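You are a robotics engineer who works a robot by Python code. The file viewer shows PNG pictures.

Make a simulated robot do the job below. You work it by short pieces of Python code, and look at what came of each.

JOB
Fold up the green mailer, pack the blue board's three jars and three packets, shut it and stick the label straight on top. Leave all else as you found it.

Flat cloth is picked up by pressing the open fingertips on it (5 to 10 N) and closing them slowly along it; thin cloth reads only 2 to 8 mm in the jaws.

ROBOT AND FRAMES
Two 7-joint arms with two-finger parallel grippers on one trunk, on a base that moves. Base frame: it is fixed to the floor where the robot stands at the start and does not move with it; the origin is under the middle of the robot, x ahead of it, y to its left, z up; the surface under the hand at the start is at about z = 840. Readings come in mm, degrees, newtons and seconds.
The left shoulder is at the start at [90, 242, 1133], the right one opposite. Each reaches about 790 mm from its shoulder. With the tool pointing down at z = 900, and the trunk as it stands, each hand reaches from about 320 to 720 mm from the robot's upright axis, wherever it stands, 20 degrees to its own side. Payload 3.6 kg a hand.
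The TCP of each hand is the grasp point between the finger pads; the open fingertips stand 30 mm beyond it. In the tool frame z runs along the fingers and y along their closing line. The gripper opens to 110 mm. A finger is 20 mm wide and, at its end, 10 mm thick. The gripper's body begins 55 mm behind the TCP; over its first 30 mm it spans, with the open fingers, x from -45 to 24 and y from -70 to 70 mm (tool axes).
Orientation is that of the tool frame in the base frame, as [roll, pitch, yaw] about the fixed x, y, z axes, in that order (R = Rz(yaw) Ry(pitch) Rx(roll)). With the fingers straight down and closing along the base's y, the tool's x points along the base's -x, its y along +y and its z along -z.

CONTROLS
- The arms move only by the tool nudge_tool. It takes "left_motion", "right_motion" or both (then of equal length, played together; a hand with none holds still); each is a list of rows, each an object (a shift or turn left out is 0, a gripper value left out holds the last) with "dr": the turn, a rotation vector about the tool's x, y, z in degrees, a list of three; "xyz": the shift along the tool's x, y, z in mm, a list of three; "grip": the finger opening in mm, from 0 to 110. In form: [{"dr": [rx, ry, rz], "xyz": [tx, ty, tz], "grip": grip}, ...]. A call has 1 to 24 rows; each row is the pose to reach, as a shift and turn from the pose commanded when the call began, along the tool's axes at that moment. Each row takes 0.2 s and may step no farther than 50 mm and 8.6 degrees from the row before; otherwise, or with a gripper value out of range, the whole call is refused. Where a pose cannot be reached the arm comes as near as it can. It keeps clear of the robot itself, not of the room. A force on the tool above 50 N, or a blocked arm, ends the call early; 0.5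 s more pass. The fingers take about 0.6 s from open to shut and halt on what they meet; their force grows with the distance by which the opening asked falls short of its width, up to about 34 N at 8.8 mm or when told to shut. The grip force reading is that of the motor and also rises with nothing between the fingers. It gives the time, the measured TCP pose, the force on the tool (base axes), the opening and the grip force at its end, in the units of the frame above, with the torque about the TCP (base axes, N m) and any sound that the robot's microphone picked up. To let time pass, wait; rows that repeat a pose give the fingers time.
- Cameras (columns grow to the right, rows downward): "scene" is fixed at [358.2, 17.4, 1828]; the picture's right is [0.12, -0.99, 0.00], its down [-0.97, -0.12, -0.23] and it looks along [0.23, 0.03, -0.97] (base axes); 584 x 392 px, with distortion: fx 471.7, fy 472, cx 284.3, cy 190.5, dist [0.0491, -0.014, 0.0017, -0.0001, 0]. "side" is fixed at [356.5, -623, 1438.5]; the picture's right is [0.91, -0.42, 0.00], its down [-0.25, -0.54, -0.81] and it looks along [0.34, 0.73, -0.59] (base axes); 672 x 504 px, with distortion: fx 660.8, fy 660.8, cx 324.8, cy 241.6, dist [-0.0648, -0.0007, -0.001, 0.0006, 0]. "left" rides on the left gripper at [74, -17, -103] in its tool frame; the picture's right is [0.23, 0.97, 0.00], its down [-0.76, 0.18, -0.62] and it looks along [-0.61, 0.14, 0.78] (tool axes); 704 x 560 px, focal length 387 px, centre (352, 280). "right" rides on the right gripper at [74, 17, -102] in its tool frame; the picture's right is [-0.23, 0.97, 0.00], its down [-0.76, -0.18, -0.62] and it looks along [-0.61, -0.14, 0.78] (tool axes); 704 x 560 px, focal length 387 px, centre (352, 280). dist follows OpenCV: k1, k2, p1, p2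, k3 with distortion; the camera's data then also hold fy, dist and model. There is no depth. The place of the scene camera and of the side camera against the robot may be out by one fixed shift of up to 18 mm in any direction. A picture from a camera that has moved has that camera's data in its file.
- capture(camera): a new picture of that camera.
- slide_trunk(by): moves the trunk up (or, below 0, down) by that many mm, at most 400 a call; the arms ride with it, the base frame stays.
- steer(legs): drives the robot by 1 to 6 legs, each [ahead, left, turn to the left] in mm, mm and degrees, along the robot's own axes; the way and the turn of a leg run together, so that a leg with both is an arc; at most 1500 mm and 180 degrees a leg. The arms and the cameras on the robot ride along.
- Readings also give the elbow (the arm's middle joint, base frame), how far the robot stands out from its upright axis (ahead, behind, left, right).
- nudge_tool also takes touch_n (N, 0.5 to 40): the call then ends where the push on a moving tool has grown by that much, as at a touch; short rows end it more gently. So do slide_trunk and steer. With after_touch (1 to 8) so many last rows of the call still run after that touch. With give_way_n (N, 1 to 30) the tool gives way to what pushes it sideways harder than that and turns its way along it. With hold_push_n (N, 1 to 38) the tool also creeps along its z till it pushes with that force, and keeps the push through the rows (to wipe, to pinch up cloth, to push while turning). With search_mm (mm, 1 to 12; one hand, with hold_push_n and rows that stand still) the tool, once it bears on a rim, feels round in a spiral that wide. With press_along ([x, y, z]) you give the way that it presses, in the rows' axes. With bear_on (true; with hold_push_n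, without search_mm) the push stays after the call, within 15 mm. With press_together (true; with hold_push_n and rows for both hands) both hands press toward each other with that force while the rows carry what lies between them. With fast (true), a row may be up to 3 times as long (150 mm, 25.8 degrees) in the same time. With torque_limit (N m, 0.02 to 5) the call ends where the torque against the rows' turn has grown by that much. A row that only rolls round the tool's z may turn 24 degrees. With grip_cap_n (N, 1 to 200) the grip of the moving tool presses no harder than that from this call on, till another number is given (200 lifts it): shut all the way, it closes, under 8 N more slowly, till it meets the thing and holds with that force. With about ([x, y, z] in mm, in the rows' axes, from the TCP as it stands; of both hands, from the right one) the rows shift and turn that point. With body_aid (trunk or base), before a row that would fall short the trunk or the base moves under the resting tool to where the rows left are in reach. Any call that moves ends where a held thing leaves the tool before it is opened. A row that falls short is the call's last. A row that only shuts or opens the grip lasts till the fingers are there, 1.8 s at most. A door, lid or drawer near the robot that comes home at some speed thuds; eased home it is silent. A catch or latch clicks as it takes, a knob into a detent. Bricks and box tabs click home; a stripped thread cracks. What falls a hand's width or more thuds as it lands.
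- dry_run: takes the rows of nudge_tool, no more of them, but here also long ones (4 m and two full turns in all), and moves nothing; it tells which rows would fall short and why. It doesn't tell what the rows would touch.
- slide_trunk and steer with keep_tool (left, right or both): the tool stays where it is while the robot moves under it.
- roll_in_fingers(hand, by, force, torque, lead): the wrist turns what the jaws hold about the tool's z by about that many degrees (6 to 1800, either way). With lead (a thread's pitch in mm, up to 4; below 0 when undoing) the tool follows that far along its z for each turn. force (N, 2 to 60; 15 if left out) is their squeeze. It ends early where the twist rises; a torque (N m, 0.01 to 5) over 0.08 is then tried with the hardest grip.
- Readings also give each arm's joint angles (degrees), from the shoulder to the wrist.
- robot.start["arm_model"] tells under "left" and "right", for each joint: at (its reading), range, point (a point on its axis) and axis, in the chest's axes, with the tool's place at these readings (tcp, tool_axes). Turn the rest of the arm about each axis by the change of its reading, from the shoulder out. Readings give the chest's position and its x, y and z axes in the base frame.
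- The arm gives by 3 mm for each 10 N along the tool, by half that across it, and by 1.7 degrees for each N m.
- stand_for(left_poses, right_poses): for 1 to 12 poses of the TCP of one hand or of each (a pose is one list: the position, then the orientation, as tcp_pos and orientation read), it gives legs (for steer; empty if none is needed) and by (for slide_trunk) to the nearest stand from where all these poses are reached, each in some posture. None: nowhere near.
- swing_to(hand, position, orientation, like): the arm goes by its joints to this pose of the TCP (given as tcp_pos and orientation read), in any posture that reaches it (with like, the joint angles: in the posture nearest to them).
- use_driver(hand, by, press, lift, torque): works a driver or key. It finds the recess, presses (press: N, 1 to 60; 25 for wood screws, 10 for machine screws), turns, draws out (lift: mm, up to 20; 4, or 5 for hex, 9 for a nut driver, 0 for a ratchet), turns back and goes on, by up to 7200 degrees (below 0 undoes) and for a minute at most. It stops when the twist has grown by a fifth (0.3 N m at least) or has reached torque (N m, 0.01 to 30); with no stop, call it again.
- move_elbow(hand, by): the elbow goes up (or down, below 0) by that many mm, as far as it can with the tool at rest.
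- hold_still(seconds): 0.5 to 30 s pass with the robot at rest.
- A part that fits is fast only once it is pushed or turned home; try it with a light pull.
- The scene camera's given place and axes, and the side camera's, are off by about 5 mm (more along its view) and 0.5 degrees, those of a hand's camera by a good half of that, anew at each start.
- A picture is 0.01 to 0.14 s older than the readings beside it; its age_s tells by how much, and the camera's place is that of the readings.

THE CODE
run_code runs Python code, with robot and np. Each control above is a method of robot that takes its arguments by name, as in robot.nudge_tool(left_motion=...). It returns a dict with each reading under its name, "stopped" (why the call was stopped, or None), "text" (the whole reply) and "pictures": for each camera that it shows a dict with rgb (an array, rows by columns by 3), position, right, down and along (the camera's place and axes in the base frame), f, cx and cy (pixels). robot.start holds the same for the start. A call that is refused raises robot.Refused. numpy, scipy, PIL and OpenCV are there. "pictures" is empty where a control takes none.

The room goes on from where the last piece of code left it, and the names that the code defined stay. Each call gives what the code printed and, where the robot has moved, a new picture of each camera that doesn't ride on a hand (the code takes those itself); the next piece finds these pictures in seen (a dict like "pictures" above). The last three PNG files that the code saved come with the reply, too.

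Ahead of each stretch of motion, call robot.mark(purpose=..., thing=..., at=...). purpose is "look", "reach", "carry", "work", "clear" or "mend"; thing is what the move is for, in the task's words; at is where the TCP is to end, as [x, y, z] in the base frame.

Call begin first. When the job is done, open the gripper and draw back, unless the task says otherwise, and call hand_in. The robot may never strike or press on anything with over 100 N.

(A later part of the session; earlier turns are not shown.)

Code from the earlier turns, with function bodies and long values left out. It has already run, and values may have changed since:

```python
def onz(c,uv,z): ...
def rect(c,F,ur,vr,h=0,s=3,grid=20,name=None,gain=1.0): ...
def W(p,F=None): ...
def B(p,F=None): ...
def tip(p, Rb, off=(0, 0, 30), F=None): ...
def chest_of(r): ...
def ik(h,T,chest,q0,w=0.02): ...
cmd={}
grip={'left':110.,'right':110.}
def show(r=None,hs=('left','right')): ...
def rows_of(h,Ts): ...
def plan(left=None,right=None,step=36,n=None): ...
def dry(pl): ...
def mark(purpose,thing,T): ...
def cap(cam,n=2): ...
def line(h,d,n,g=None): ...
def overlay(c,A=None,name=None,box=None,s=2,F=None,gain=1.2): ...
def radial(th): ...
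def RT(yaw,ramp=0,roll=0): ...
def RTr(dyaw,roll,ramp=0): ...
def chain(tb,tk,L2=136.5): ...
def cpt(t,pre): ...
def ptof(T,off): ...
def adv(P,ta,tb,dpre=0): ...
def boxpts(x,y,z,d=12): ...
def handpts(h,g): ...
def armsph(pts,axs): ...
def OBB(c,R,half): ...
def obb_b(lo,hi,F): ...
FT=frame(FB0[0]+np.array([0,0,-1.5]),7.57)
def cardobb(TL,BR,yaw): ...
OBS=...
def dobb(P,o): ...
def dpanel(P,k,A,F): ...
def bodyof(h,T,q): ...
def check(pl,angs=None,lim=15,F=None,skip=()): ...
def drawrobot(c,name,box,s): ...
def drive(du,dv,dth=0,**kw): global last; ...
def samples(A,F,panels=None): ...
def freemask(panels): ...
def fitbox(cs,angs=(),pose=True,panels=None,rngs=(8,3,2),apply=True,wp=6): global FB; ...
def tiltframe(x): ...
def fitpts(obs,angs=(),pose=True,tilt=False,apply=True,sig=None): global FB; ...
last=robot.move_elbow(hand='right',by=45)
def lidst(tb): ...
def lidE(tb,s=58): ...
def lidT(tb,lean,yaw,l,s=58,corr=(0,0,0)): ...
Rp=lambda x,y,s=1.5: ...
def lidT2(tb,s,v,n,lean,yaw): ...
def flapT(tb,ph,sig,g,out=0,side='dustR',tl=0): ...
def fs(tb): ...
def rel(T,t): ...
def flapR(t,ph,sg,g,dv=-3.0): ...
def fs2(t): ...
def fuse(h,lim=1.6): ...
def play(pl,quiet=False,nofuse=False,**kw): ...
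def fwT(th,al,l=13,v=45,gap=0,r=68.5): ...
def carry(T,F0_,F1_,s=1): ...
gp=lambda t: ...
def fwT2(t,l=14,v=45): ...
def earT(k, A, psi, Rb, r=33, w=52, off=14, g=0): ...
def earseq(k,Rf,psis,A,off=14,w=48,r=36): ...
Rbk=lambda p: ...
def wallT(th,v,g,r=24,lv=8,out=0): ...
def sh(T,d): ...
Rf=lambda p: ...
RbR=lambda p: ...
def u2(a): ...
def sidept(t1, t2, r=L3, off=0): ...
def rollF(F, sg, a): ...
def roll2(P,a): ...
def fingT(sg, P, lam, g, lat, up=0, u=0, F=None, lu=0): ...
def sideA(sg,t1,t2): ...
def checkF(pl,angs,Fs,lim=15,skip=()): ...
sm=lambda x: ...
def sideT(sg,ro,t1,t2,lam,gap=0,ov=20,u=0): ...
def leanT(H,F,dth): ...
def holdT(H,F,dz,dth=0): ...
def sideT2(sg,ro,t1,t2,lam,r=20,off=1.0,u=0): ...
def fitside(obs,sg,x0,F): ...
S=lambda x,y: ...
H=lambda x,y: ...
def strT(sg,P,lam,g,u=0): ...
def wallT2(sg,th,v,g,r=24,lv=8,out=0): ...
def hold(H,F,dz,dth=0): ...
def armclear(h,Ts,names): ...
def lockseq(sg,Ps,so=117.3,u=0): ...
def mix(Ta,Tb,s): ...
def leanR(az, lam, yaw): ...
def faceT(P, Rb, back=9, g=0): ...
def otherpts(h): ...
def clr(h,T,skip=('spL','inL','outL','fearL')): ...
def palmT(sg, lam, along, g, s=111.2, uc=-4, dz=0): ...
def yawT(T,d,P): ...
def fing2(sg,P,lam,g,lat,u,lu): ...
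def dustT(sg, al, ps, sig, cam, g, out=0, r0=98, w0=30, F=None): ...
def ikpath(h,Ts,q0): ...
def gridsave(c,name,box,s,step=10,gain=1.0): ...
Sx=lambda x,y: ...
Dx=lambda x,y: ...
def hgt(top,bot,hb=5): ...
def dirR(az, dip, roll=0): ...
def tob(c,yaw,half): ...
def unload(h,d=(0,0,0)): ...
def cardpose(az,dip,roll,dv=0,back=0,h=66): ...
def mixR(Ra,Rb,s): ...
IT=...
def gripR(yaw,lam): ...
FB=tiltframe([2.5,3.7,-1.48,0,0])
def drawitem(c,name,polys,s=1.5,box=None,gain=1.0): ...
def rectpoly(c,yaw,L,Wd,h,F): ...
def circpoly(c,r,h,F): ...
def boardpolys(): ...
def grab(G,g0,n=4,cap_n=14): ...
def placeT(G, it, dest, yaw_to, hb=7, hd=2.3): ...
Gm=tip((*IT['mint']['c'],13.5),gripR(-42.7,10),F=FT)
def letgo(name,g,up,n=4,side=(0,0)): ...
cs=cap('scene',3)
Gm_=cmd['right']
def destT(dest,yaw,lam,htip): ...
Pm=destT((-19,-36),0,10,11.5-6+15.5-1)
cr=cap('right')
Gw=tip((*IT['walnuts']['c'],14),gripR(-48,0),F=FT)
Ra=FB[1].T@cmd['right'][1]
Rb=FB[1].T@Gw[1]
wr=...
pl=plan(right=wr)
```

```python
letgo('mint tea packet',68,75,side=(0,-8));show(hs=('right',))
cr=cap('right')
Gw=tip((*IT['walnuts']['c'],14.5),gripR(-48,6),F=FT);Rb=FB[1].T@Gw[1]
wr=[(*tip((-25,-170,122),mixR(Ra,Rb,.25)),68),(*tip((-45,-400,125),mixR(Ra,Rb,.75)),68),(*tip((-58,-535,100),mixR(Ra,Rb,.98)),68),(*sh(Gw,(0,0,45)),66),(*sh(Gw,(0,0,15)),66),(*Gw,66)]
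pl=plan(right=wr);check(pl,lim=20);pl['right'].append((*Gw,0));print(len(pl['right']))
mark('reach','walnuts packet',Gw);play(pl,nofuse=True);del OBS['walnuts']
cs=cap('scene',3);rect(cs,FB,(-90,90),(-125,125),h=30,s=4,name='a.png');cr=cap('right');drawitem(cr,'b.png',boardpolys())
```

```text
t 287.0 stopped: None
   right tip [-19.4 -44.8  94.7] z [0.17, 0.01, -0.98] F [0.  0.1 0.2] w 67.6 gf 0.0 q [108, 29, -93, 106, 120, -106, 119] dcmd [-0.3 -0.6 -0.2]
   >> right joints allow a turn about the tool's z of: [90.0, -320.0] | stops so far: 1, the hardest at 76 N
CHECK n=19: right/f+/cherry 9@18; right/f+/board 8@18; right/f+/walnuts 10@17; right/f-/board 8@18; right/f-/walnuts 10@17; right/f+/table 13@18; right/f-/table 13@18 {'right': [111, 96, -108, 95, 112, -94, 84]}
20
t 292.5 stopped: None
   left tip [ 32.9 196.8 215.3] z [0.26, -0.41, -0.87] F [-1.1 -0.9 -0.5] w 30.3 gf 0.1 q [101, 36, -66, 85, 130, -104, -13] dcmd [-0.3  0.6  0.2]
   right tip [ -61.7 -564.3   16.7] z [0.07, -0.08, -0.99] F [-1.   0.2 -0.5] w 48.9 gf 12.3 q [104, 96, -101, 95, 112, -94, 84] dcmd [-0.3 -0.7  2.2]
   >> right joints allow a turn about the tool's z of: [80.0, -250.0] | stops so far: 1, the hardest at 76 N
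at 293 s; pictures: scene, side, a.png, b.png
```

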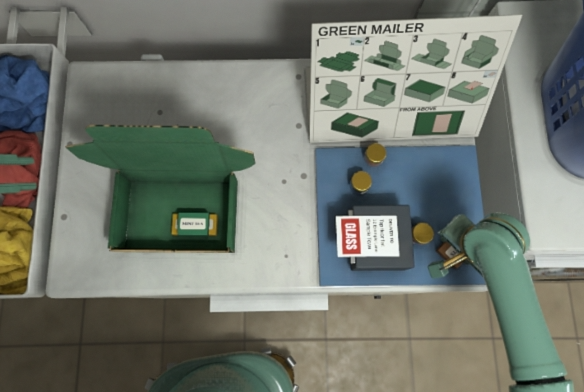

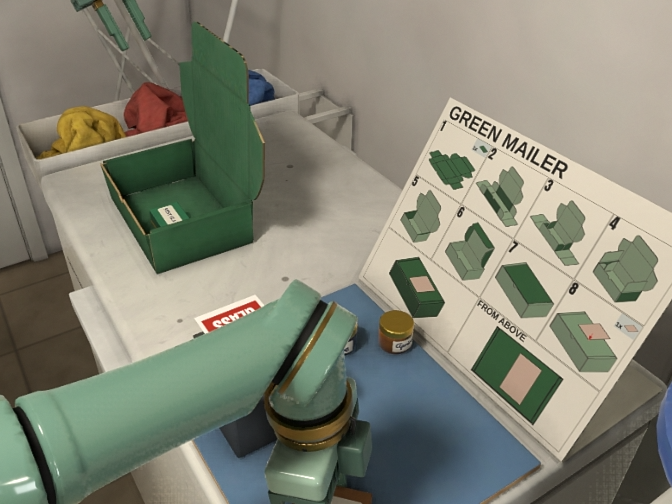

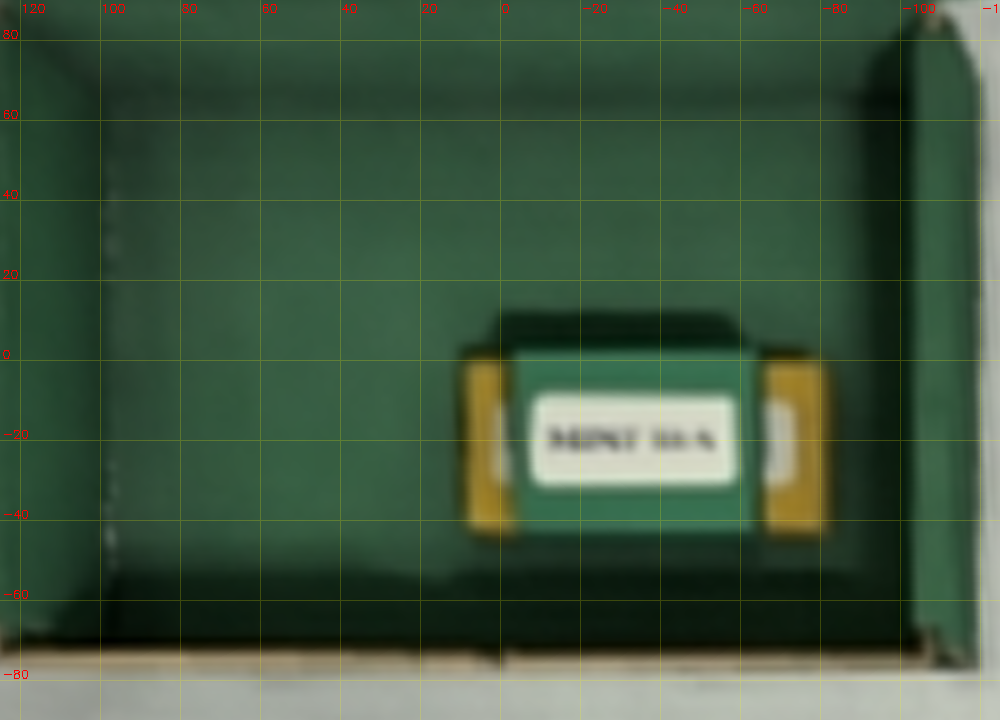

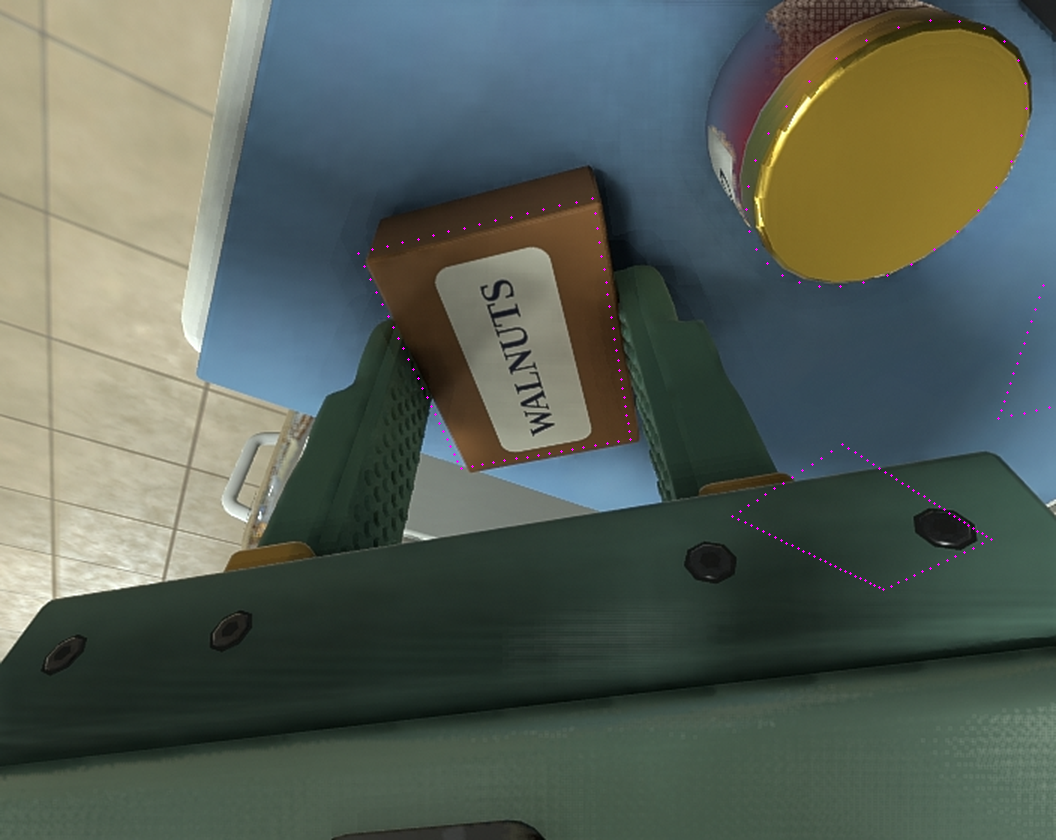

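```python
Gw_=cmd['right'];Pw=destT((-19,55.5),0,6,8.2)
Ra=FB[1].T@Gw_[1];Rb=FB[1].T@Pw[1]
wr=[sh(Gw_,(0,0,40)),tip((-58,-535,105),mixR(Ra,Rb,.1)),tip((-45,-400,128),mixR(Ra,Rb,.4)),tip((-28,-150,120),mixR(Ra,Rb,.9)),sh(Pw,(0,-25,92)),sh(Pw,(0,0,55)),sh(Pw,(0,0,18)),Pw]
pl=plan(right=wr,step=40);print([np.round(B(T[0]+T[1][:,2]*30)).tolist() for T in pl['right']])
check({'right':[(T[0],T[1],49) for T in pl['right']]+[(*Pw,56)]},lim=25)
print(robot.dry_run(right_motion=rows_of('right',pl['right'][:24]))['text'])
```

```text
[[-61.0, -564.0, 26.0], [-61.0, -564.0, 53.0], [-60.0, -549.0, 91.0], [-57.0, -523.0, 110.0], [-53.0, -488.0, 119.0], [-49.0, -446.0, 125.0], [-45.0, -405.0, 128.0], [-42.0, -367.0, 128.0], [-39.0, -329.0, 127.0], [-37.0, -290.0, 126.0], [-34.0, -252.0, 125.0], [-32.0, -213.0, 123.0], [-29.0, -175.0, 121.0], [-27.0, -137.0, 119.0], [-25.0, -95.0, 117.0], [-23.0, -54.0, 114.0], [-21.0, -14.0, 110.0], [-19.0, 19.0, 103.0], [-19.0, 47.0, 85.0], [-19.0, 55.0, 47.0], [-19.0, 55.0, 20.0], [-19.0, 55.0, 8.0]]
CHECK n=23: right/f+/board 20@0; right/f+/cherry 16@0; right/f-/board 20@0; right/f+/fearL 11@22; right/f+/outL 12@22; right/f+/spL 7@22; right/f+/inL 7@22; right/f+/table 7@21; right/f+/base 6@21; right/f+/bearL 22@22; right/f-/table 7@21; right/f-/base 6@21; right/body/fearL 22@22; right/body/outL 19@21; right/body/spL 17@22; right/body/inL 17@22 {'right': [96, 10, -92, 85, 111, -104, 117]}
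every row is in reach
at 293 s; pictures: scene, side
```

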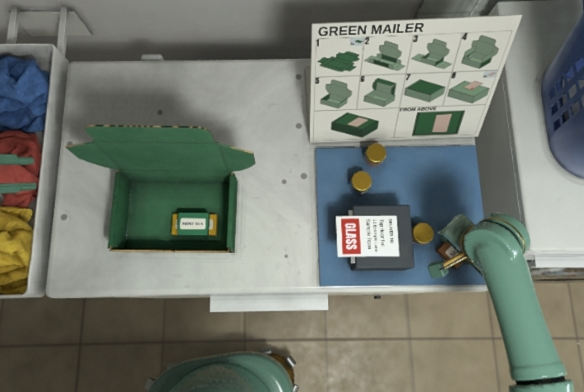

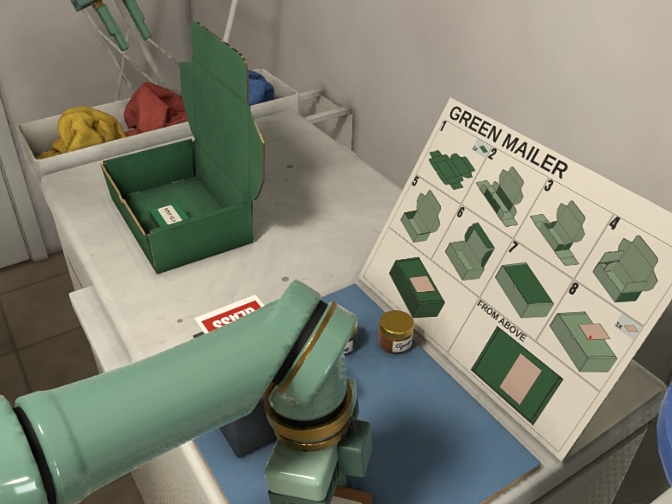

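```python
mark('carry','walnuts packet',Pw);play(pl,nofuse=True)
cr=cap('right');overlay(cr,name='a.png',s=1.5,gain=1.3)
# jar picks
def trial(G,g,name):
    q,e=ik('right',G,chest_of(last),[95,70,-92,78,108,-91,40]);Bd=bodyof('right',(*G,g),q)[0];out={}
    for pn,(Pp,r) in Bd.items():
        for o in OBS:
            if o in(name,'table','board'):continue
            d=(dobb(Pp,OBS[o])-r).min()
            if d<25: out[pn+'/'+o]=int(d)
    return int(e),q.round(0).tolist(),out
for j in('sloe','apricot','cherry'):
    for yaw in(-90,-60,-30,0,30,60,90):
        print(j,yaw,*trial(tip((*IT[j]['c'],22),gripR(yaw,16),F=FT),56,j))
```

```text
t 297.3 stopped: None
   left tip [ 33.  197.1 215.2] z [0.26, -0.41, -0.87] F [ 0.4 -0.2 -0.3] w 30.3 gf 0.1 q [102, 36, -66, 85, 130, -104, -13] dcmd [-0.1  0.9  0.1]
   right tip [-20.8  54.5  10. ] z [0.1, -0.0, -0.99] F [ 0.   0.2 -0.5] w 48.9 gf 12.7 q [96, 10, -93, 86, 112, -104, 118] dcmd [-1.8 -0.9  1.8]
   >> right joints allow a turn about the tool's z of: [90.0, -310.0] | stops so far: 1, the hardest at 76 N
sloe -90 0 [110.0, 55.0, -112.0, 85.0, 116.0, -103.0, 159.0] {'f+/apricot': 2, 'f-/stand': 3, 'body/stand': 10, 'body/label': 21}
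sloe -60 0 [103.0, 62.0, -101.0, 93.0, 105.0, -100.0, 132.0] {'f+/apricot': 20, 'f-/stand': -3, 'f-/label': 23, 'body/stand': 10, 'body/label': 9}
sloe -30 0 [98.0, 68.0, -94.0, 98.0, 100.0, -92.0, 98.0] {'f-/stand': 1, 'body/stand': 10, 'body/label': 11, 'cam/label': 22}
sloe 0 0 [95.0, 72.0, -91.0, 98.0, 102.0, -84.0, 60.0] {'f+/stand': 19, 'f-/stand': 19, 'body/stand': 11, 'cam/stand': 24, 'cam/label': 21}
sloe 30 0 [93.0, 73.0, -88.0, 93.0, 111.0, -81.0, 20.0] {'f+/stand': 1, 'f-/apricot': 10, 'body/stand': 10, 'body/label': 11, 'cam/stand': 24, 'cam/label': 21}
sloe 60 0 [90.0, 70.0, -83.0, 84.0, 122.0, -87.0, -15.0] {'f+/stand': -3, 'f+/label': 23, 'f-/apricot': 0, 'body/stand': 10, 'body/label': 9}
sloe 90 0 [87.0, 64.0, -77.0, 73.0, 131.0, -101.0, -44.0] {'f+/stand': 3, 'f-/apricot': -1, 'body/stand': 10, 'body/label': 21}
apricot -90 0 [105.0, 47.0, -108.0, 61.0, 116.0, -101.0, 144.0] {'f+/card': 4, 'f-/sloe': -1}
apricot -60 0 [102.0, 55.0, -99.0, 72.0, 106.0, -96.0, 117.0] {'f+/card': 7, 'f-/sloe': 12}
apricot -30 0 [98.0, 61.0, -94.0, 78.0, 102.0, -88.0, 84.0] {'f+/card': 16, 'cam/stand': 24}
apricot 0 0 [95.0, 64.0, -90.0, 78.0, 106.0, -82.0, 46.0] {'f+/sloe': 20, 'cam/stand': 24, 'cam/label': 21}
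apricot 30 0 [92.0, 64.0, -84.0, 71.0, 115.0, -84.0, 8.0] {'f+/sloe': 1, 'f-/card': 17, 'cam/stand': 24, 'cam/label': 24}
apricot 60 0 [89.0, 59.0, -78.0, 59.0, 125.0, -94.0, -26.0] {'f+/sloe': 0, 'f-/card': 8}
apricot 90 0 [89.0, 49.0, -72.0, 41.0, 130.0, -110.0, -57.0] {'f+/sloe': 2, 'f-/card': 4}
cherry -90 0 [99.0, 84.0, -96.0, 104.0, 109.0, -109.0, 154.0] {'f+/stand': 2, 'f-/stand': 2, 'body/stand': 10, 'body/label': 14, 'cam/stand': 24, 'cam/label': 21}
cherry -60 0 [95.0, 89.0, -92.0, 110.0, 101.0, -98.0, 120.0] {'f+/stand': -13, 'f+/label': 9, 'f-/stand': 20, 'body/stand': 10, 'body/label': 7, 'cam/stand': 24, 'cam/label': 21}
cherry -30 0 [95.0, 95.0, -92.0, 111.0, 99.0, -86.0, 82.0] {'f+/stand': -19, 'f+/label': 3, 'body/stand': 10, 'body/label': 7}
cherry 0 0 [96.0, 98.0, -93.0, 108.0, 104.0, -78.0, 42.0] {'f+/stand': -14, 'f+/label': 12, 'body/stand': 10, 'body/label': 8}
cherry 30 0 [97.0, 97.0, -95.0, 102.0, 116.0, -78.0, 3.0] {'f+/stand': -9, 'f+/label': 21, 'body/stand': 11, 'body/label': 22}
cherry 60 0 [97.0, 93.0, -94.0, 93.0, 128.0, -85.0, -31.0] {'f+/stand': 2, 'body/stand': 22}
cherry 90 0 [93.0, 88.0, -90.0, 85.0, 136.0, -97.0, -59.0] {'f+/stand': 21, 'f-/stand': 21}
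at 297 s; pictures: scene, side, a.png
```

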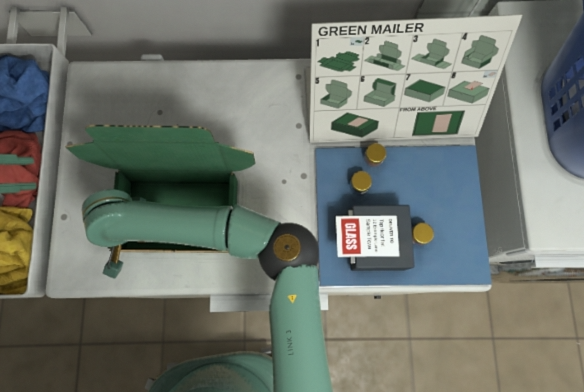

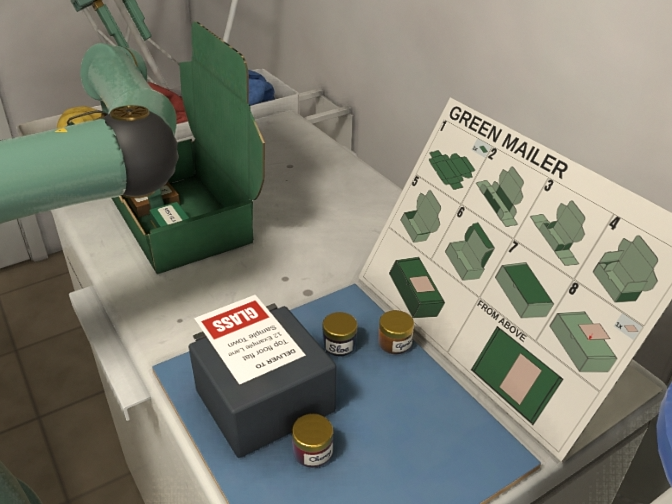

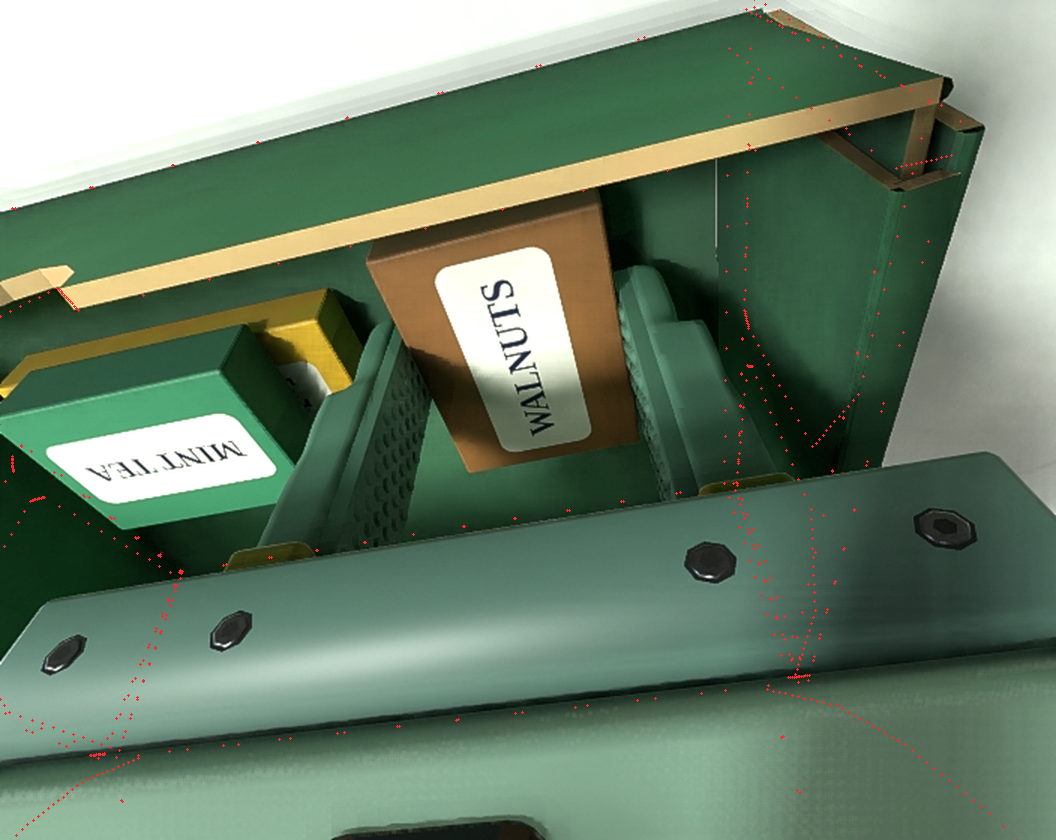

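```python
def ob(c,px,h,s=1.5): return B(onz(c,np.array(px)/s,FB[0][2]+h)).round(1)
print('floor line',ob(cr,(717,165),2.3),ob(cr,(717,245),2.3))
print('spine inner',[ob(cr,p,71) for p in((893,192),(865,340))],'outer',[ob(cr,p,71) for p in((984,130),(885,465))])
print('front top inner',[ob(cr,p,69.3) for p in((80,308),(910,110))],'outer',[ob(cr,p,69.3) for p in((62,290),(942,77))])
print('walnuts',[ob(cr,p,22) for p in((369,262),(600,203),(638,440),(472,471))])
Gc=tip((IT['cherry']['c'][0],IT['cherry']['c'][1]+3.5,25),gripR(90,23),F=FT)
Ra=FB[1].T@cmd['right'][1];Rb=FB[1].T@Gc[1]
wr=[(*sh(cmd['right'],(0,0,35)),56),(*sh(cmd['right'],(0,-8,88)),56),(*tip((-25,-150,122),mixR(Ra,Rb,.3)),58),(*tip((-38,-380,128),mixR(Ra,Rb,.8)),60),(*tip((-35,-490,105),mixR(Ra,Rb,.99)),60),(*sh(Gc,(0,-4,45)),60),(*sh(Gc,(0,0,15)),60),(*Gc,60)]
pl=plan(right=wr,step=40);pl['right']=[(T[0],T[1],58) for T in pl['right']];check(pl,lim=25);dry(pl);armclear('right',pl['right'],['stand','label','card','table'])
```

```text
floor line [-45.7 107.    2.3] [-25.8 107.    2.3]
spine inner [array([-69. , 108.9,  71. ]), array([-48. , 109.4,  71. ])] outer [array([-73.7, 116.8,  71. ]), array([-19.4, 117.2,  71. ])]
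front top inner [array([-76.8,  10.5,  69.3]), array([-76.9, 109.8,  69.3])] outer [array([-79.6,  10.3,  69.3]), array([-79.4, 112.3,  69.3])]
walnuts [array([-51.4,  30.1,  22. ]), array([-52.5,  79.4,  22. ]), array([17.9, 80.1, 22. ]), array([18.8, 31.3, 22. ])]
CHECK n=21: right/f+/table 19@0; right/f+/base 17@0; right/f+/fearL 10@0; right/f+/bearL 22@0; right/f+/outL 11@0; right/f+/spL 6@1; right/f+/inL 6@0; right/f-/table 19@0; right/f-/base 17@0; right/f+/stand 18@19; right/f+/cherry 11@19; right/f-/stand 18@19; right/f-/cherry 11@19; right/f+/board 16@20; right/f-/board 16@20 {'right': [76, 87, -72, 80, 144, -99, -63]}
DRY: every row is in reach
right ['stand', 'label', 'card', 'table'] [ 85 103 220 132] end [85, 103, 220, 132] elbow [-330.8 -537.4  268.8]
at 297 s; pictures: scene, side
```

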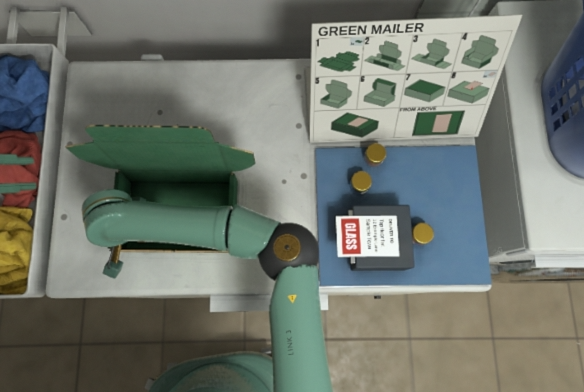

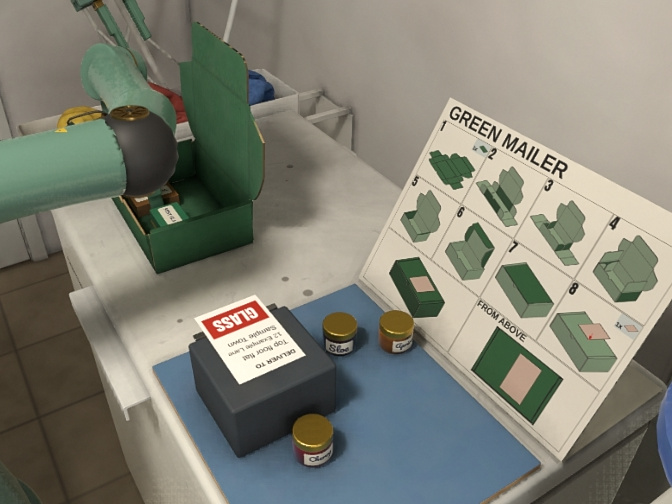

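```python
letgo('walnuts packet',55,88,side=(0,-6));show(hs=('right',))
wr=[(*tip((-25,-150,122),mixR(Ra,Rb,.3)),58),(*tip((-38,-380,128),mixR(Ra,Rb,.8)),60),(*tip((-35,-490,105),mixR(Ra,Rb,.99)),60),(*sh(Gc,(0,-4,45)),60),(*sh(Gc,(0,0,15)),60),(*Gc,60)]
pl=plan(right=wr,step=40);check(pl,lim=20);pl['right'].append((*Gc,0));print(len(pl['right']))
mark('reach','cherry jar',Gc);play(pl,nofuse=True);del OBS['cherry']
cs=cap('scene',3);rect(cs,FB,(-90,90),(-125,125),h=22,s=4,name='a.png');cr=cap('right');drawitem(cr,'b.png',boardpolys())
```

```text
t 299.0 stopped: None
   right tip [-19.1  51.   99.4] z [0.1, -0.0, -0.99] F [ 0.2 -0.2 -0.8] w 54.8 gf 0.0 q [107, 11, -90, 87, 125, -111, 121] dcmd [-0.   1.   2.1]
   >> right joints allow a turn about the tool's z of: [90.0, -320.0] | stops so far: 1, the hardest at 76 N
CHECK n=19: right/f+/cherry 12@17; right/f-/cherry 12@18; right/f+/stand 18@17; right/f-/stand 18@17; right/f+/board 16@18; right/f-/board 16@18 {'right': [74, 87, -71, 80, 144, -99, -63]}
20
t 304.6 stopped: None
   left tip [ 33.  196.8 215.2] z [0.26, -0.41, -0.87] F [-0.  -0.4 -1.4] w 30.3 gf 0.0 q [101, 36, -66, 85, 130, -104, -13] dcmd [-0.2  0.6  0.1]
   right tip [ -36.  -486.6   23.8] z [-0.01, 0.39, -0.92] F [-0.4  0.3 -0.1] w 40.1 gf 12.6 q [69, 86, -65, 79, 144, -100, -63] dcmd [ 0.1 -0.4 -1.2]
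   >> right joints allow a turn about the tool's z of: [230.0, -110.0] | stops so far: 1, the hardest at 76 N
at 305 s; pictures: scene, side, a.png, b.png
```

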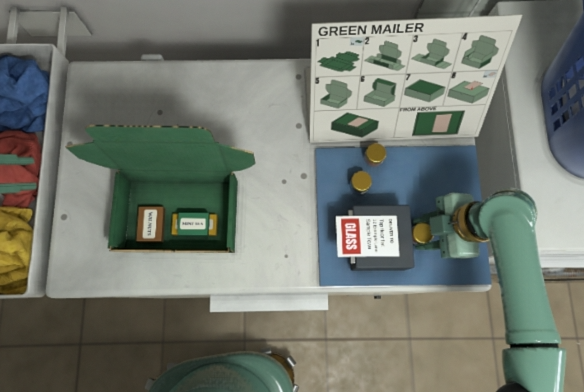

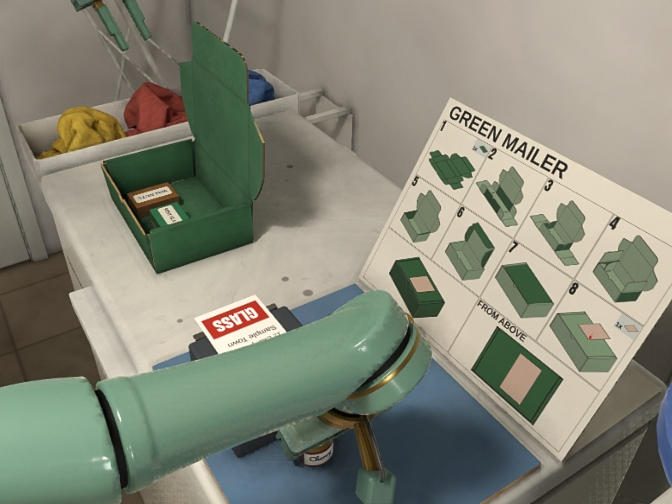

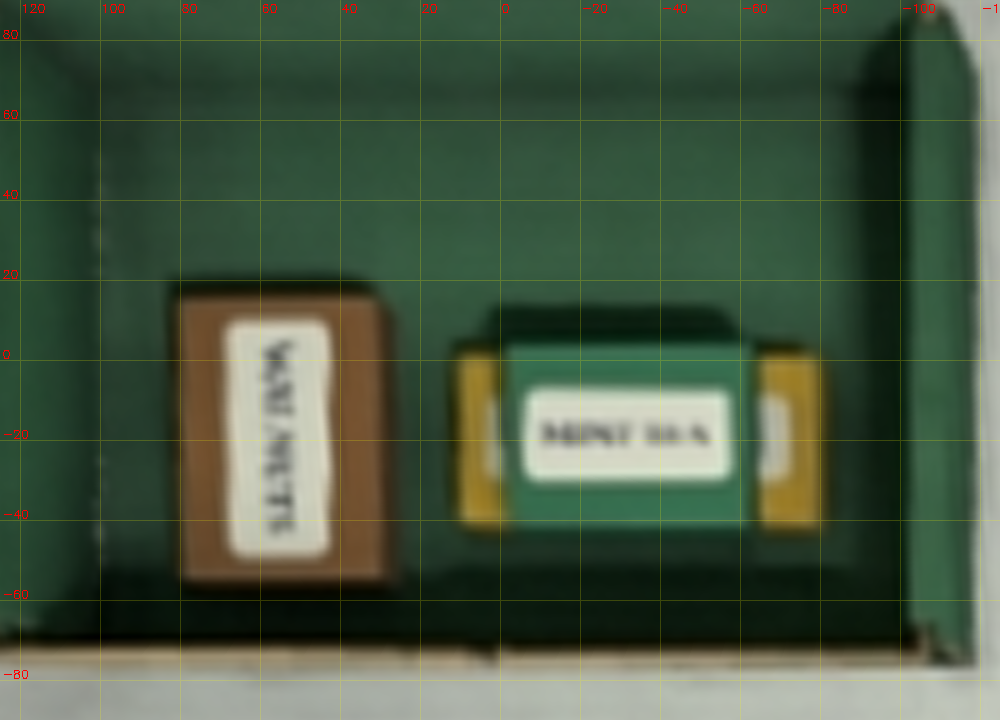

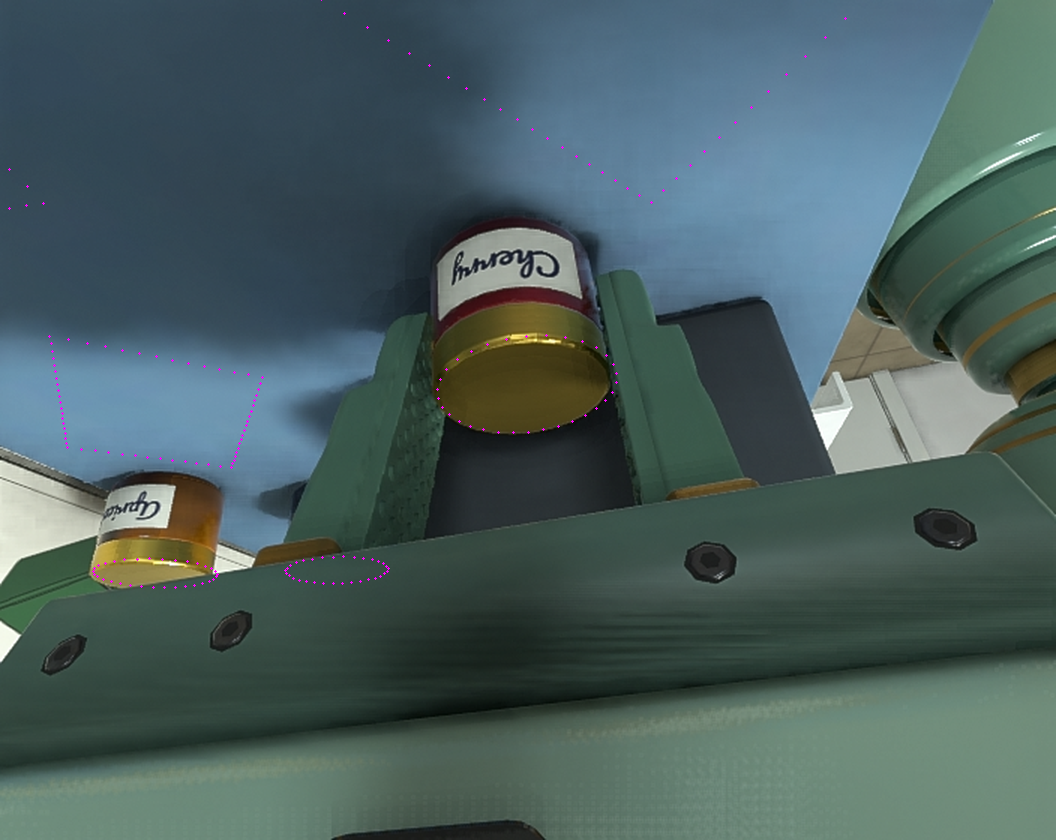

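```python
OBS['pk1']=OBB(W((-19,-34,19)),FB[1],(23,45,17));OBS['pk2']=OBB(W((-19,55.5,12)),FB[1],(35.5,24.5,10))
Gc_=cmd['right'];Pc=destT((48.5,61),0,23,17.8)
Ra=FB[1].T@Gc_[1];Rb=FB[1].T@Pc[1]
wr=[sh(Gc_,(0,-3,45)),tip((-36,-486,112),mixR(Ra,Rb,.05)),tip((-30,-420,138),mixR(Ra,Rb,.2)),tip((-5,-200,132),mixR(Ra,Rb,.7)),tip((25,-40,118),mixR(Ra,Rb,.98)),sh(Pc,(-8,-18,88)),sh(Pc,(-1,0,52)),sh(Pc,(0,0,18)),Pc]
pl=plan(right=wr,step=44);print(len(pl['right']),[np.round(B(T[0]+T[1][:,2]*30)).tolist() for T in pl['right']])
check({'right':[(T[0],T[1],40) for T in pl['right']]+[(*Pc,46)]},lim=25);dry(pl)
```

```text
20 [[-36.0, -488.0, 38.0], [-36.0, -489.0, 67.0], [-36.0, -486.0, 110.0], [-34.0, -458.0, 131.0], [-29.0, -414.0, 138.0], [-25.0, -378.0, 138.0], [-22.0, -341.0, 137.0], [-17.0, -305.0, 136.0], [-13.0, -268.0, 135.0], [-9.0, -230.0, 133.0], [-4.0, -192.0, 132.0], [2.0, -153.0, 129.0], [10.0, -112.0, 126.0], [19.0, -71.0, 121.0], [27.0, -30.0, 117.0], [35.0, 15.0, 112.0], [42.0, 48.0, 102.0], [48.0, 61.0, 60.0], [48.0, 61.0, 30.0], [48.0, 61.0, 18.0]]
CHECK n=21: right/f+/stand 20@0; right/f-/stand 20@0; right/f+/back 17@19; right/f+/lid 23@17; right/f+/bearL 10@20; right/f+/outL 12@20; right/f+/spL 6@20; right/f+/inL 6@20; right/f-/back 17@19; right/f-/lid 23@17; right/body/lid 18@19; right/f+/pk2 18@19; right/f+/base 12@19; right/f-/pk2 18@19; right/f-/base 12@19; right/f+/table 14@19; right/f-/table 14@19; right/body/outL 16@19; right/body/spL 15@19; right/body/inL 15@19 {'right': [91, 9, -87, 83, 90, -106, 116]}
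DRY: every row is in reach
at 305 s; pictures: scene, side
```

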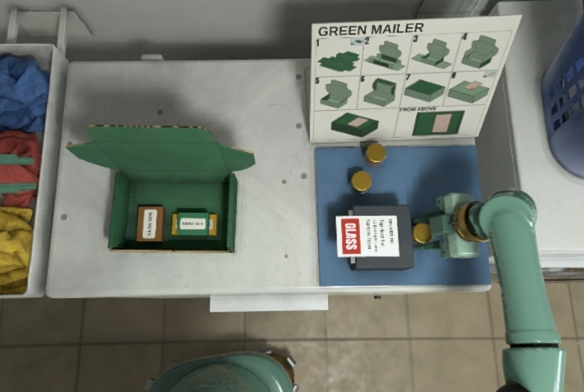

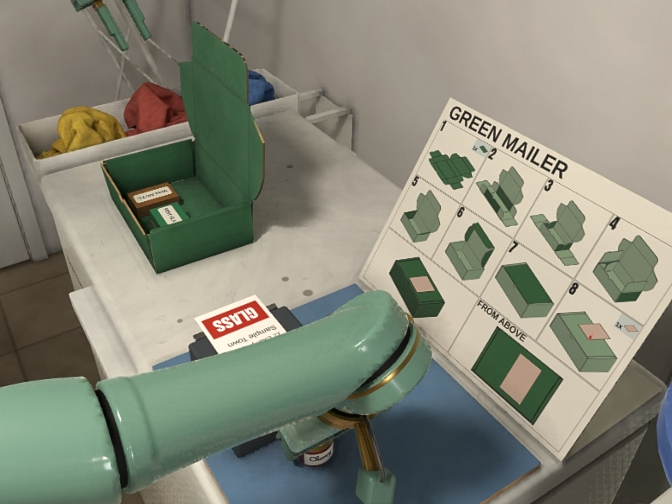

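```python
pl=plan(right=wr,n=24);mark('carry','cherry jar',Pc);play(pl,nofuse=True)
cr=cap('right');overlay(cr,name='a.png',s=1.5,gain=1.3)
Ga=tip((IT['apricot']['c'][0]+2.5,IT['apricot']['c'][1],25),gripR(-3,15),F=FT)
Ra=FB[1].T@cmd['right'][1];Rb=FB[1].T@Ga[1]
wr=[(*sh(cmd['right'],(0,0,35)),47),(*sh(cmd['right'],(-8,-8,80)),47),(*tip((28,-60,108),mixR(Ra,Rb,.2)),52),(*tip((35,-190,108),mixR(Ra,Rb,.6)),58),(*tip((105,-370,95),mixR(Ra,Rb,.99)),58),(*sh(Ga,(-2,0,40)),58),(*sh(Ga,(0,0,15)),58),(*Ga,58)]
pl=plan(right=wr,step=40);pl['right']=[(T[0],T[1],max(47,T[2])) for T in pl['right']];check(pl,lim=25);dry(pl);armclear('right',pl['right'],['stand','label','card','table'])
```

```text
t 309.8 stopped: None
   left tip [ 33.1 197.3 215.1] z [0.26, -0.41, -0.87] F [1.2 0.1 0.2] w 30.3 gf 0.0 q [101, 36, -66, 85, 130, -104, -13] dcmd [-0.   1.1 -0. ]
   right tip [50.8 60.2 17.1] z [0.39, 0.01, -0.92] F [-0.4  0.  -1.2] w 40.1 gf 12.7 q [91, 9, -87, 82, 90, -105, 116] dcmd [ 2.4 -1.  -0.7]
   >> right joints allow a turn about the tool's z of: [50.0, -280.0] | stops so far: 1, the hardest at 76 N
CHECK n=18: right/f+/pk2 23@0; right/f+/base 24@0; right/f+/back 18@0; right/f+/bearL 10@0; right/f+/outL 11@0; right/f+/spL 6@0; right/f+/inL 6@0; right/f-/pk2 22@0; right/f-/base 24@0; right/f-/back 18@0; right/body/lid 19@0; right/f+/lid 24@1; right/f-/lid 24@1; right/f+/apricot 10@16; right/f-/apricot 10@17; right/f+/table 22@17; right/f+/board 17@17; right/f-/table 22@17; right/f-/board 17@17 {'right': [83, 62, -71, 75, 103, -92, 51]}
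DRY: every row is in reach
right ['stand', 'label', 'card', 'table'] [ 75  92 112 137] end [75, 92, 112, 140] elbow [-215.  -471.2  237. ]
at 310 s; pictures: scene, side, a.png
```

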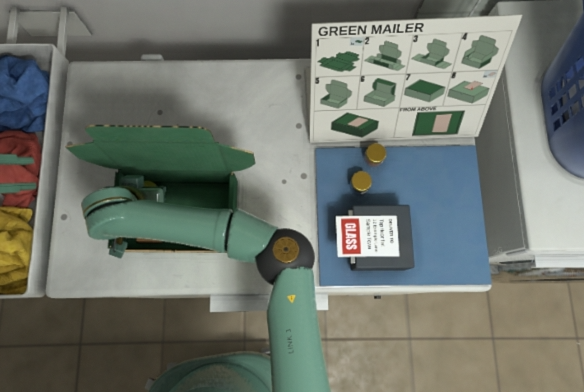

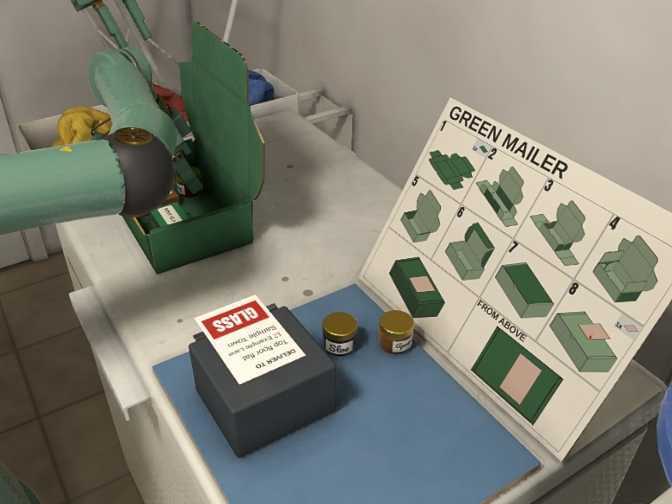

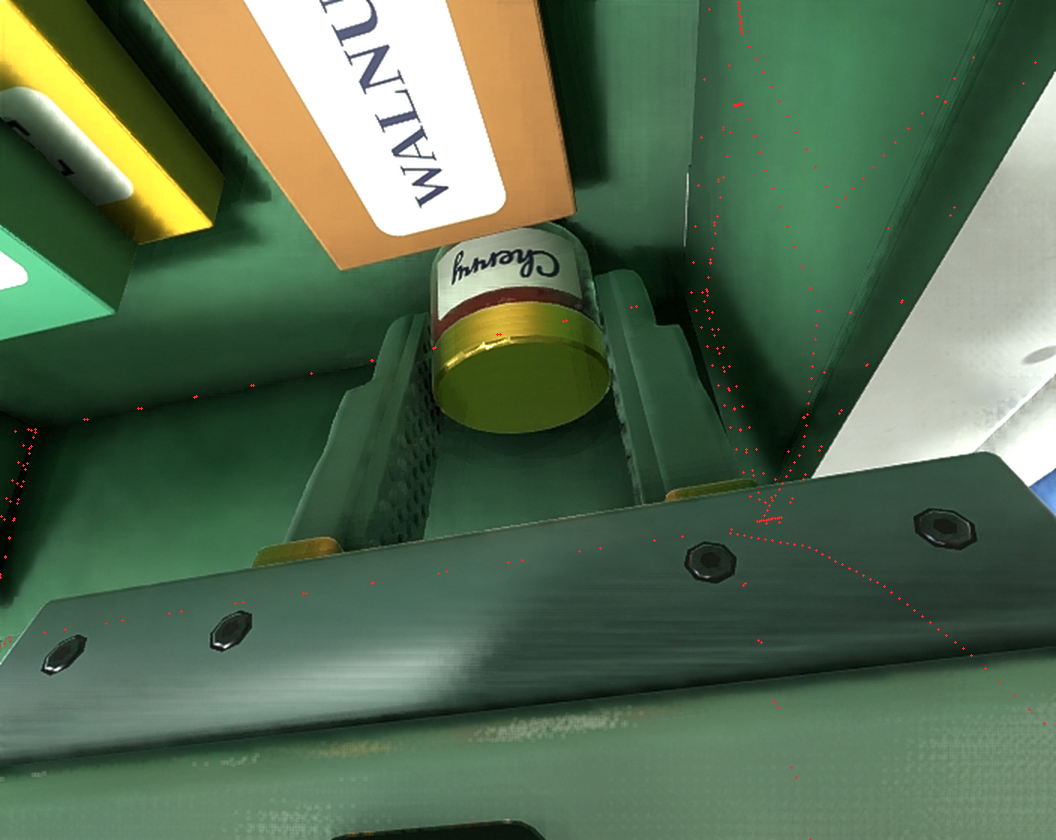

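```python
play({'right':line('right',(0,0,-2),1)},nofuse=True)
letgo('cherry jar',46,82,side=(-8,-6));show(hs=('right',))
wr=[(*tip((28,-60,108),mixR(Ra,Rb,.2)),52),(*tip((35,-190,108),mixR(Ra,Rb,.6)),58),(*tip((105,-370,95),mixR(Ra,Rb,.99)),58),(*sh(Ga,(-2,0,40)),58),(*sh(Ga,(0,0,15)),58),(*Ga,58)]
pl=plan(right=wr,step=38);check(pl,lim=20);pl['right'].append((*Ga,0));print(len(pl['right']))
mark('reach','apricot jar',Ga);play(pl,nofuse=True);del OBS['apricot']
cs=cap('scene',3);rect(cs,FB,(-90,90),(-125,125),h=40,s=4,name='a.png');cr=cap('right');drawitem(cr,'b.png',boardpolys())
```

```text
t 310.2 stopped: None
   left tip [ 33.  197.2 215.1] z [0.26, -0.41, -0.87] F [0.6 0.4 0. ] w 30.3 gf 0.1 q [101, 36, -66, 85, 130, -104, -13] dcmd [-0.1  1.  -0. ]
   right tip [49.7 60.9 16.8] z [0.39, 0.01, -0.92] F [0.7 0.3 0.9] w 40.1 gf 13.1 q [90, 9, -87, 82, 90, -105, 116] dcmd [ 1.2 -0.2  1. ]
   >> right joints allow a turn about the tool's z of: [50.0, -280.0] | stops so far: 1, the hardest at 76 N
t 312.3 stopped: None
   right tip [42.7 54.4 98.3] z [0.39, 0.0, -0.92] F [ 0.5 -0.1 -0.9] w 46.0 gf 0.0 q [100, 10, -84, 86, 102, -113, 120] dcmd [ 1.4 -0.5  0.3]
   >> right joints allow a turn about the tool's z of: [50.0, -300.0] | stops so far: 1, the hardest at 76 N
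CHECK n=16: right/f+/apricot 10@14; right/f-/apricot 10@15; right/f+/board 17@15; right/f-/board 17@15 {'right': [83, 61, -71, 76, 102, -92, 51]}
17
t 317.2 stopped: None
   left tip [ 33.1 196.9 215.1] z [0.26, -0.41, -0.87] F [-0.8 -0.1  0.1] w 30.3 gf 0.0 q [101, 36, -66, 85, 130, -104, -13] dcmd [-0.1  0.7 -0. ]
   right tip [ 130.3 -405.    26.1] z [0.25, -0.01, -0.97] F [-0.4 -0.3 -0.9] w 40.0 gf 13.1 q [83, 62, -70, 76, 103, -93, 51] dcmd [-0.  -1.   1.1]
   >> right joints allow a turn about the tool's z of: [120.0, -220.0] | stops so far: 1, the hardest at 76 N
at 317 s; pictures: scene, side, a.png, b.png
```

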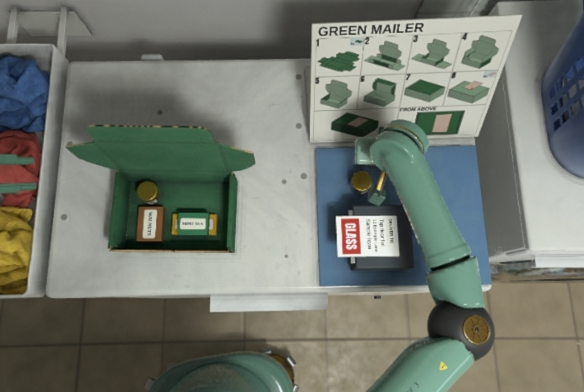

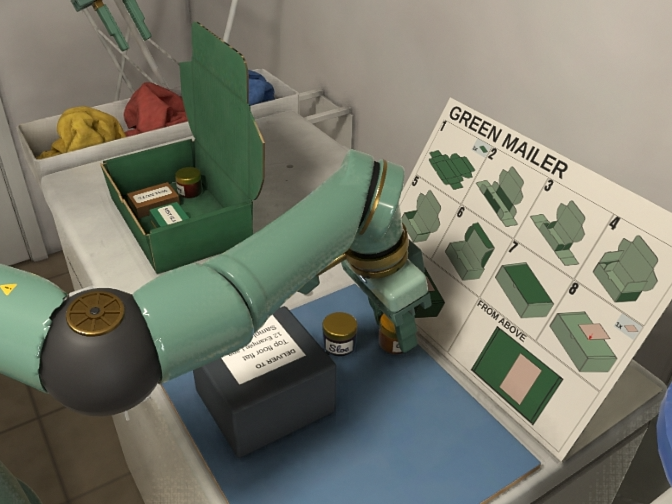

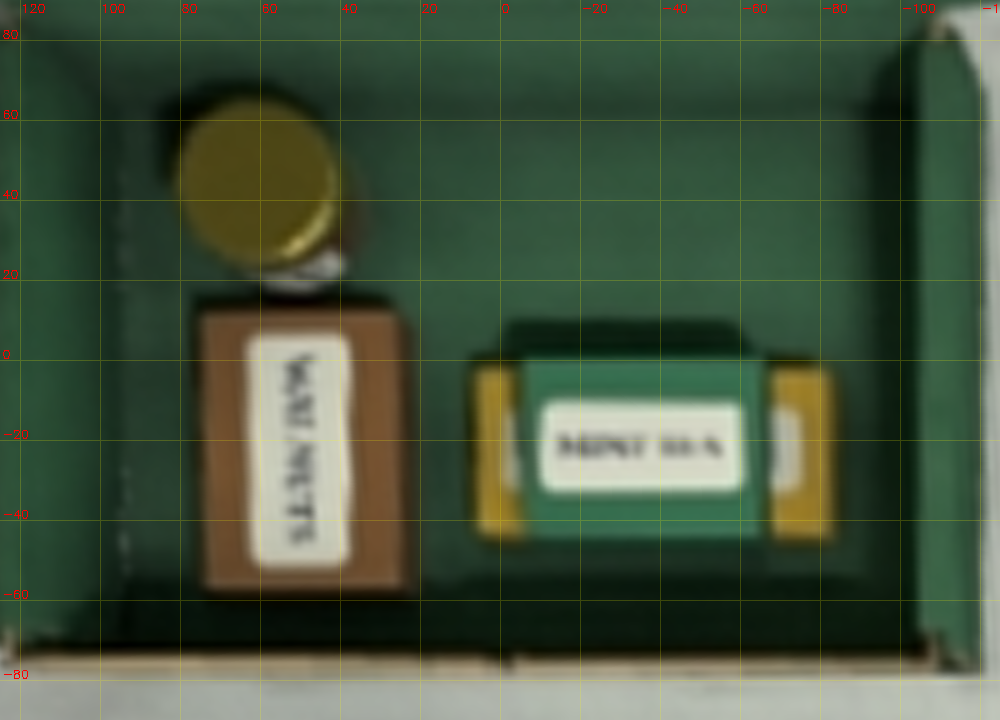

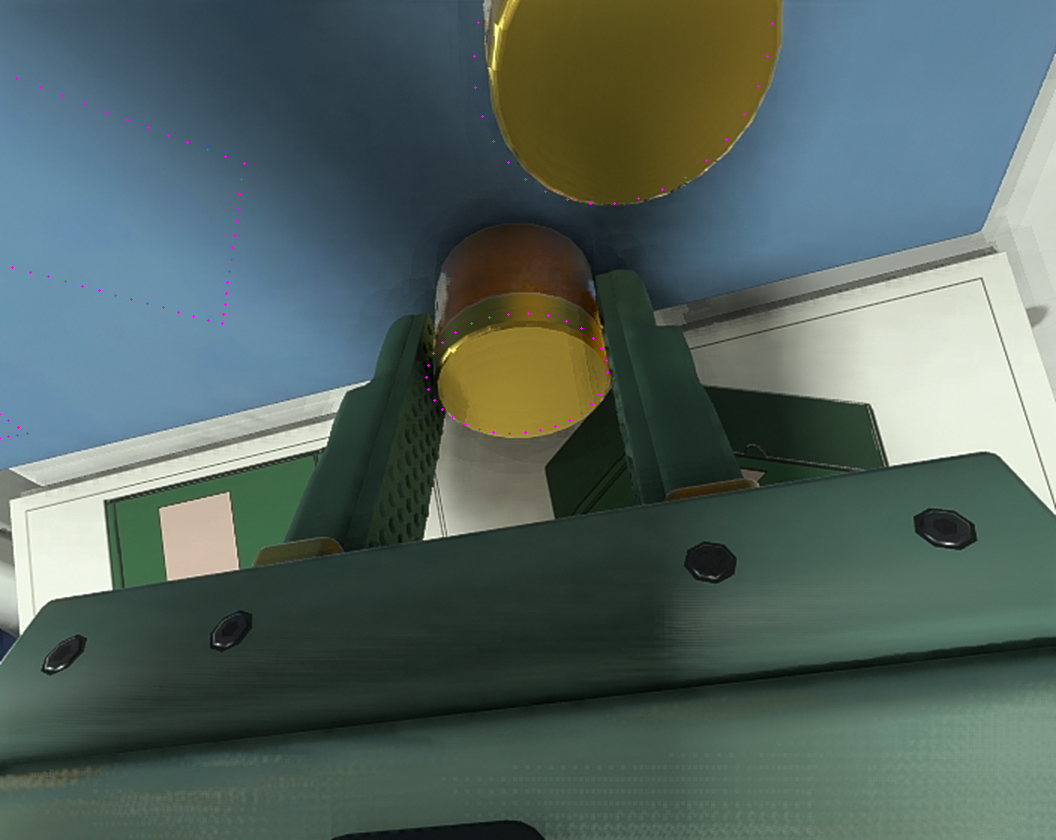

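```python
crA=cr
OBS['j1']=OBB(W((45,61,21)),FB[1],(20,20.3,19))
Ga_=cmd['right'];Pa=destT((34,0),0,15,17)
Ra=FB[1].T@Ga_[1];Rb=FB[1].T@Pa[1]
wr=[sh(Ga_,(0,0,40)),tip((112,-375,100),mixR(Ra,Rb,.2)),tip((35,-200,116),mixR(Ra,Rb,.7)),tip((26,-85,114),mixR(Ra,Rb,.98)),sh(Pa,(-4,-14,82)),sh(Pa,(0,0,50)),sh(Pa,(0,0,18)),Pa]
pl=plan(right=wr,step=36);print(len(pl['right']),[np.round(B(T[0]+T[1][:,2]*30)).tolist() for T in pl['right']])
check({'right':[(T[0],T[1],40) for T in pl['right']]+[(*Pa,45)]},lim=22);dry(pl)
```

```text
18 [[130.0, -404.0, 36.0], [130.0, -404.0, 60.0], [121.0, -390.0, 90.0], [106.0, -364.0, 103.0], [90.0, -336.0, 107.0], [74.0, -305.0, 111.0], [58.0, -272.0, 114.0], [45.0, -237.0, 115.0], [36.0, -204.0, 116.0], [31.0, -170.0, 116.0], [27.0, -135.0, 115.0], [26.0, -100.0, 114.0], [27.0, -64.0, 112.0], [29.0, -28.0, 105.0], [32.0, -5.0, 87.0], [34.0, -0.0, 52.0], [34.0, -0.0, 27.0], [34.0, -0.0, 17.0]]
CHECK n=19: right/body/lid 14@17; right/body/tuck 20@14; right/f+/j1 2@18; right/f+/pk1 18@17; right/f+/pk2 6@17; right/f-/pk1 14@17; right/f+/table 14@17; right/f+/base 13@17; right/f-/table 14@17; right/f-/base 13@17 {'right': [92, 19, -86, 90, 100, -107, 114]}
DRY: every row is in reach
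at 317 s; pictures: scene, side
```

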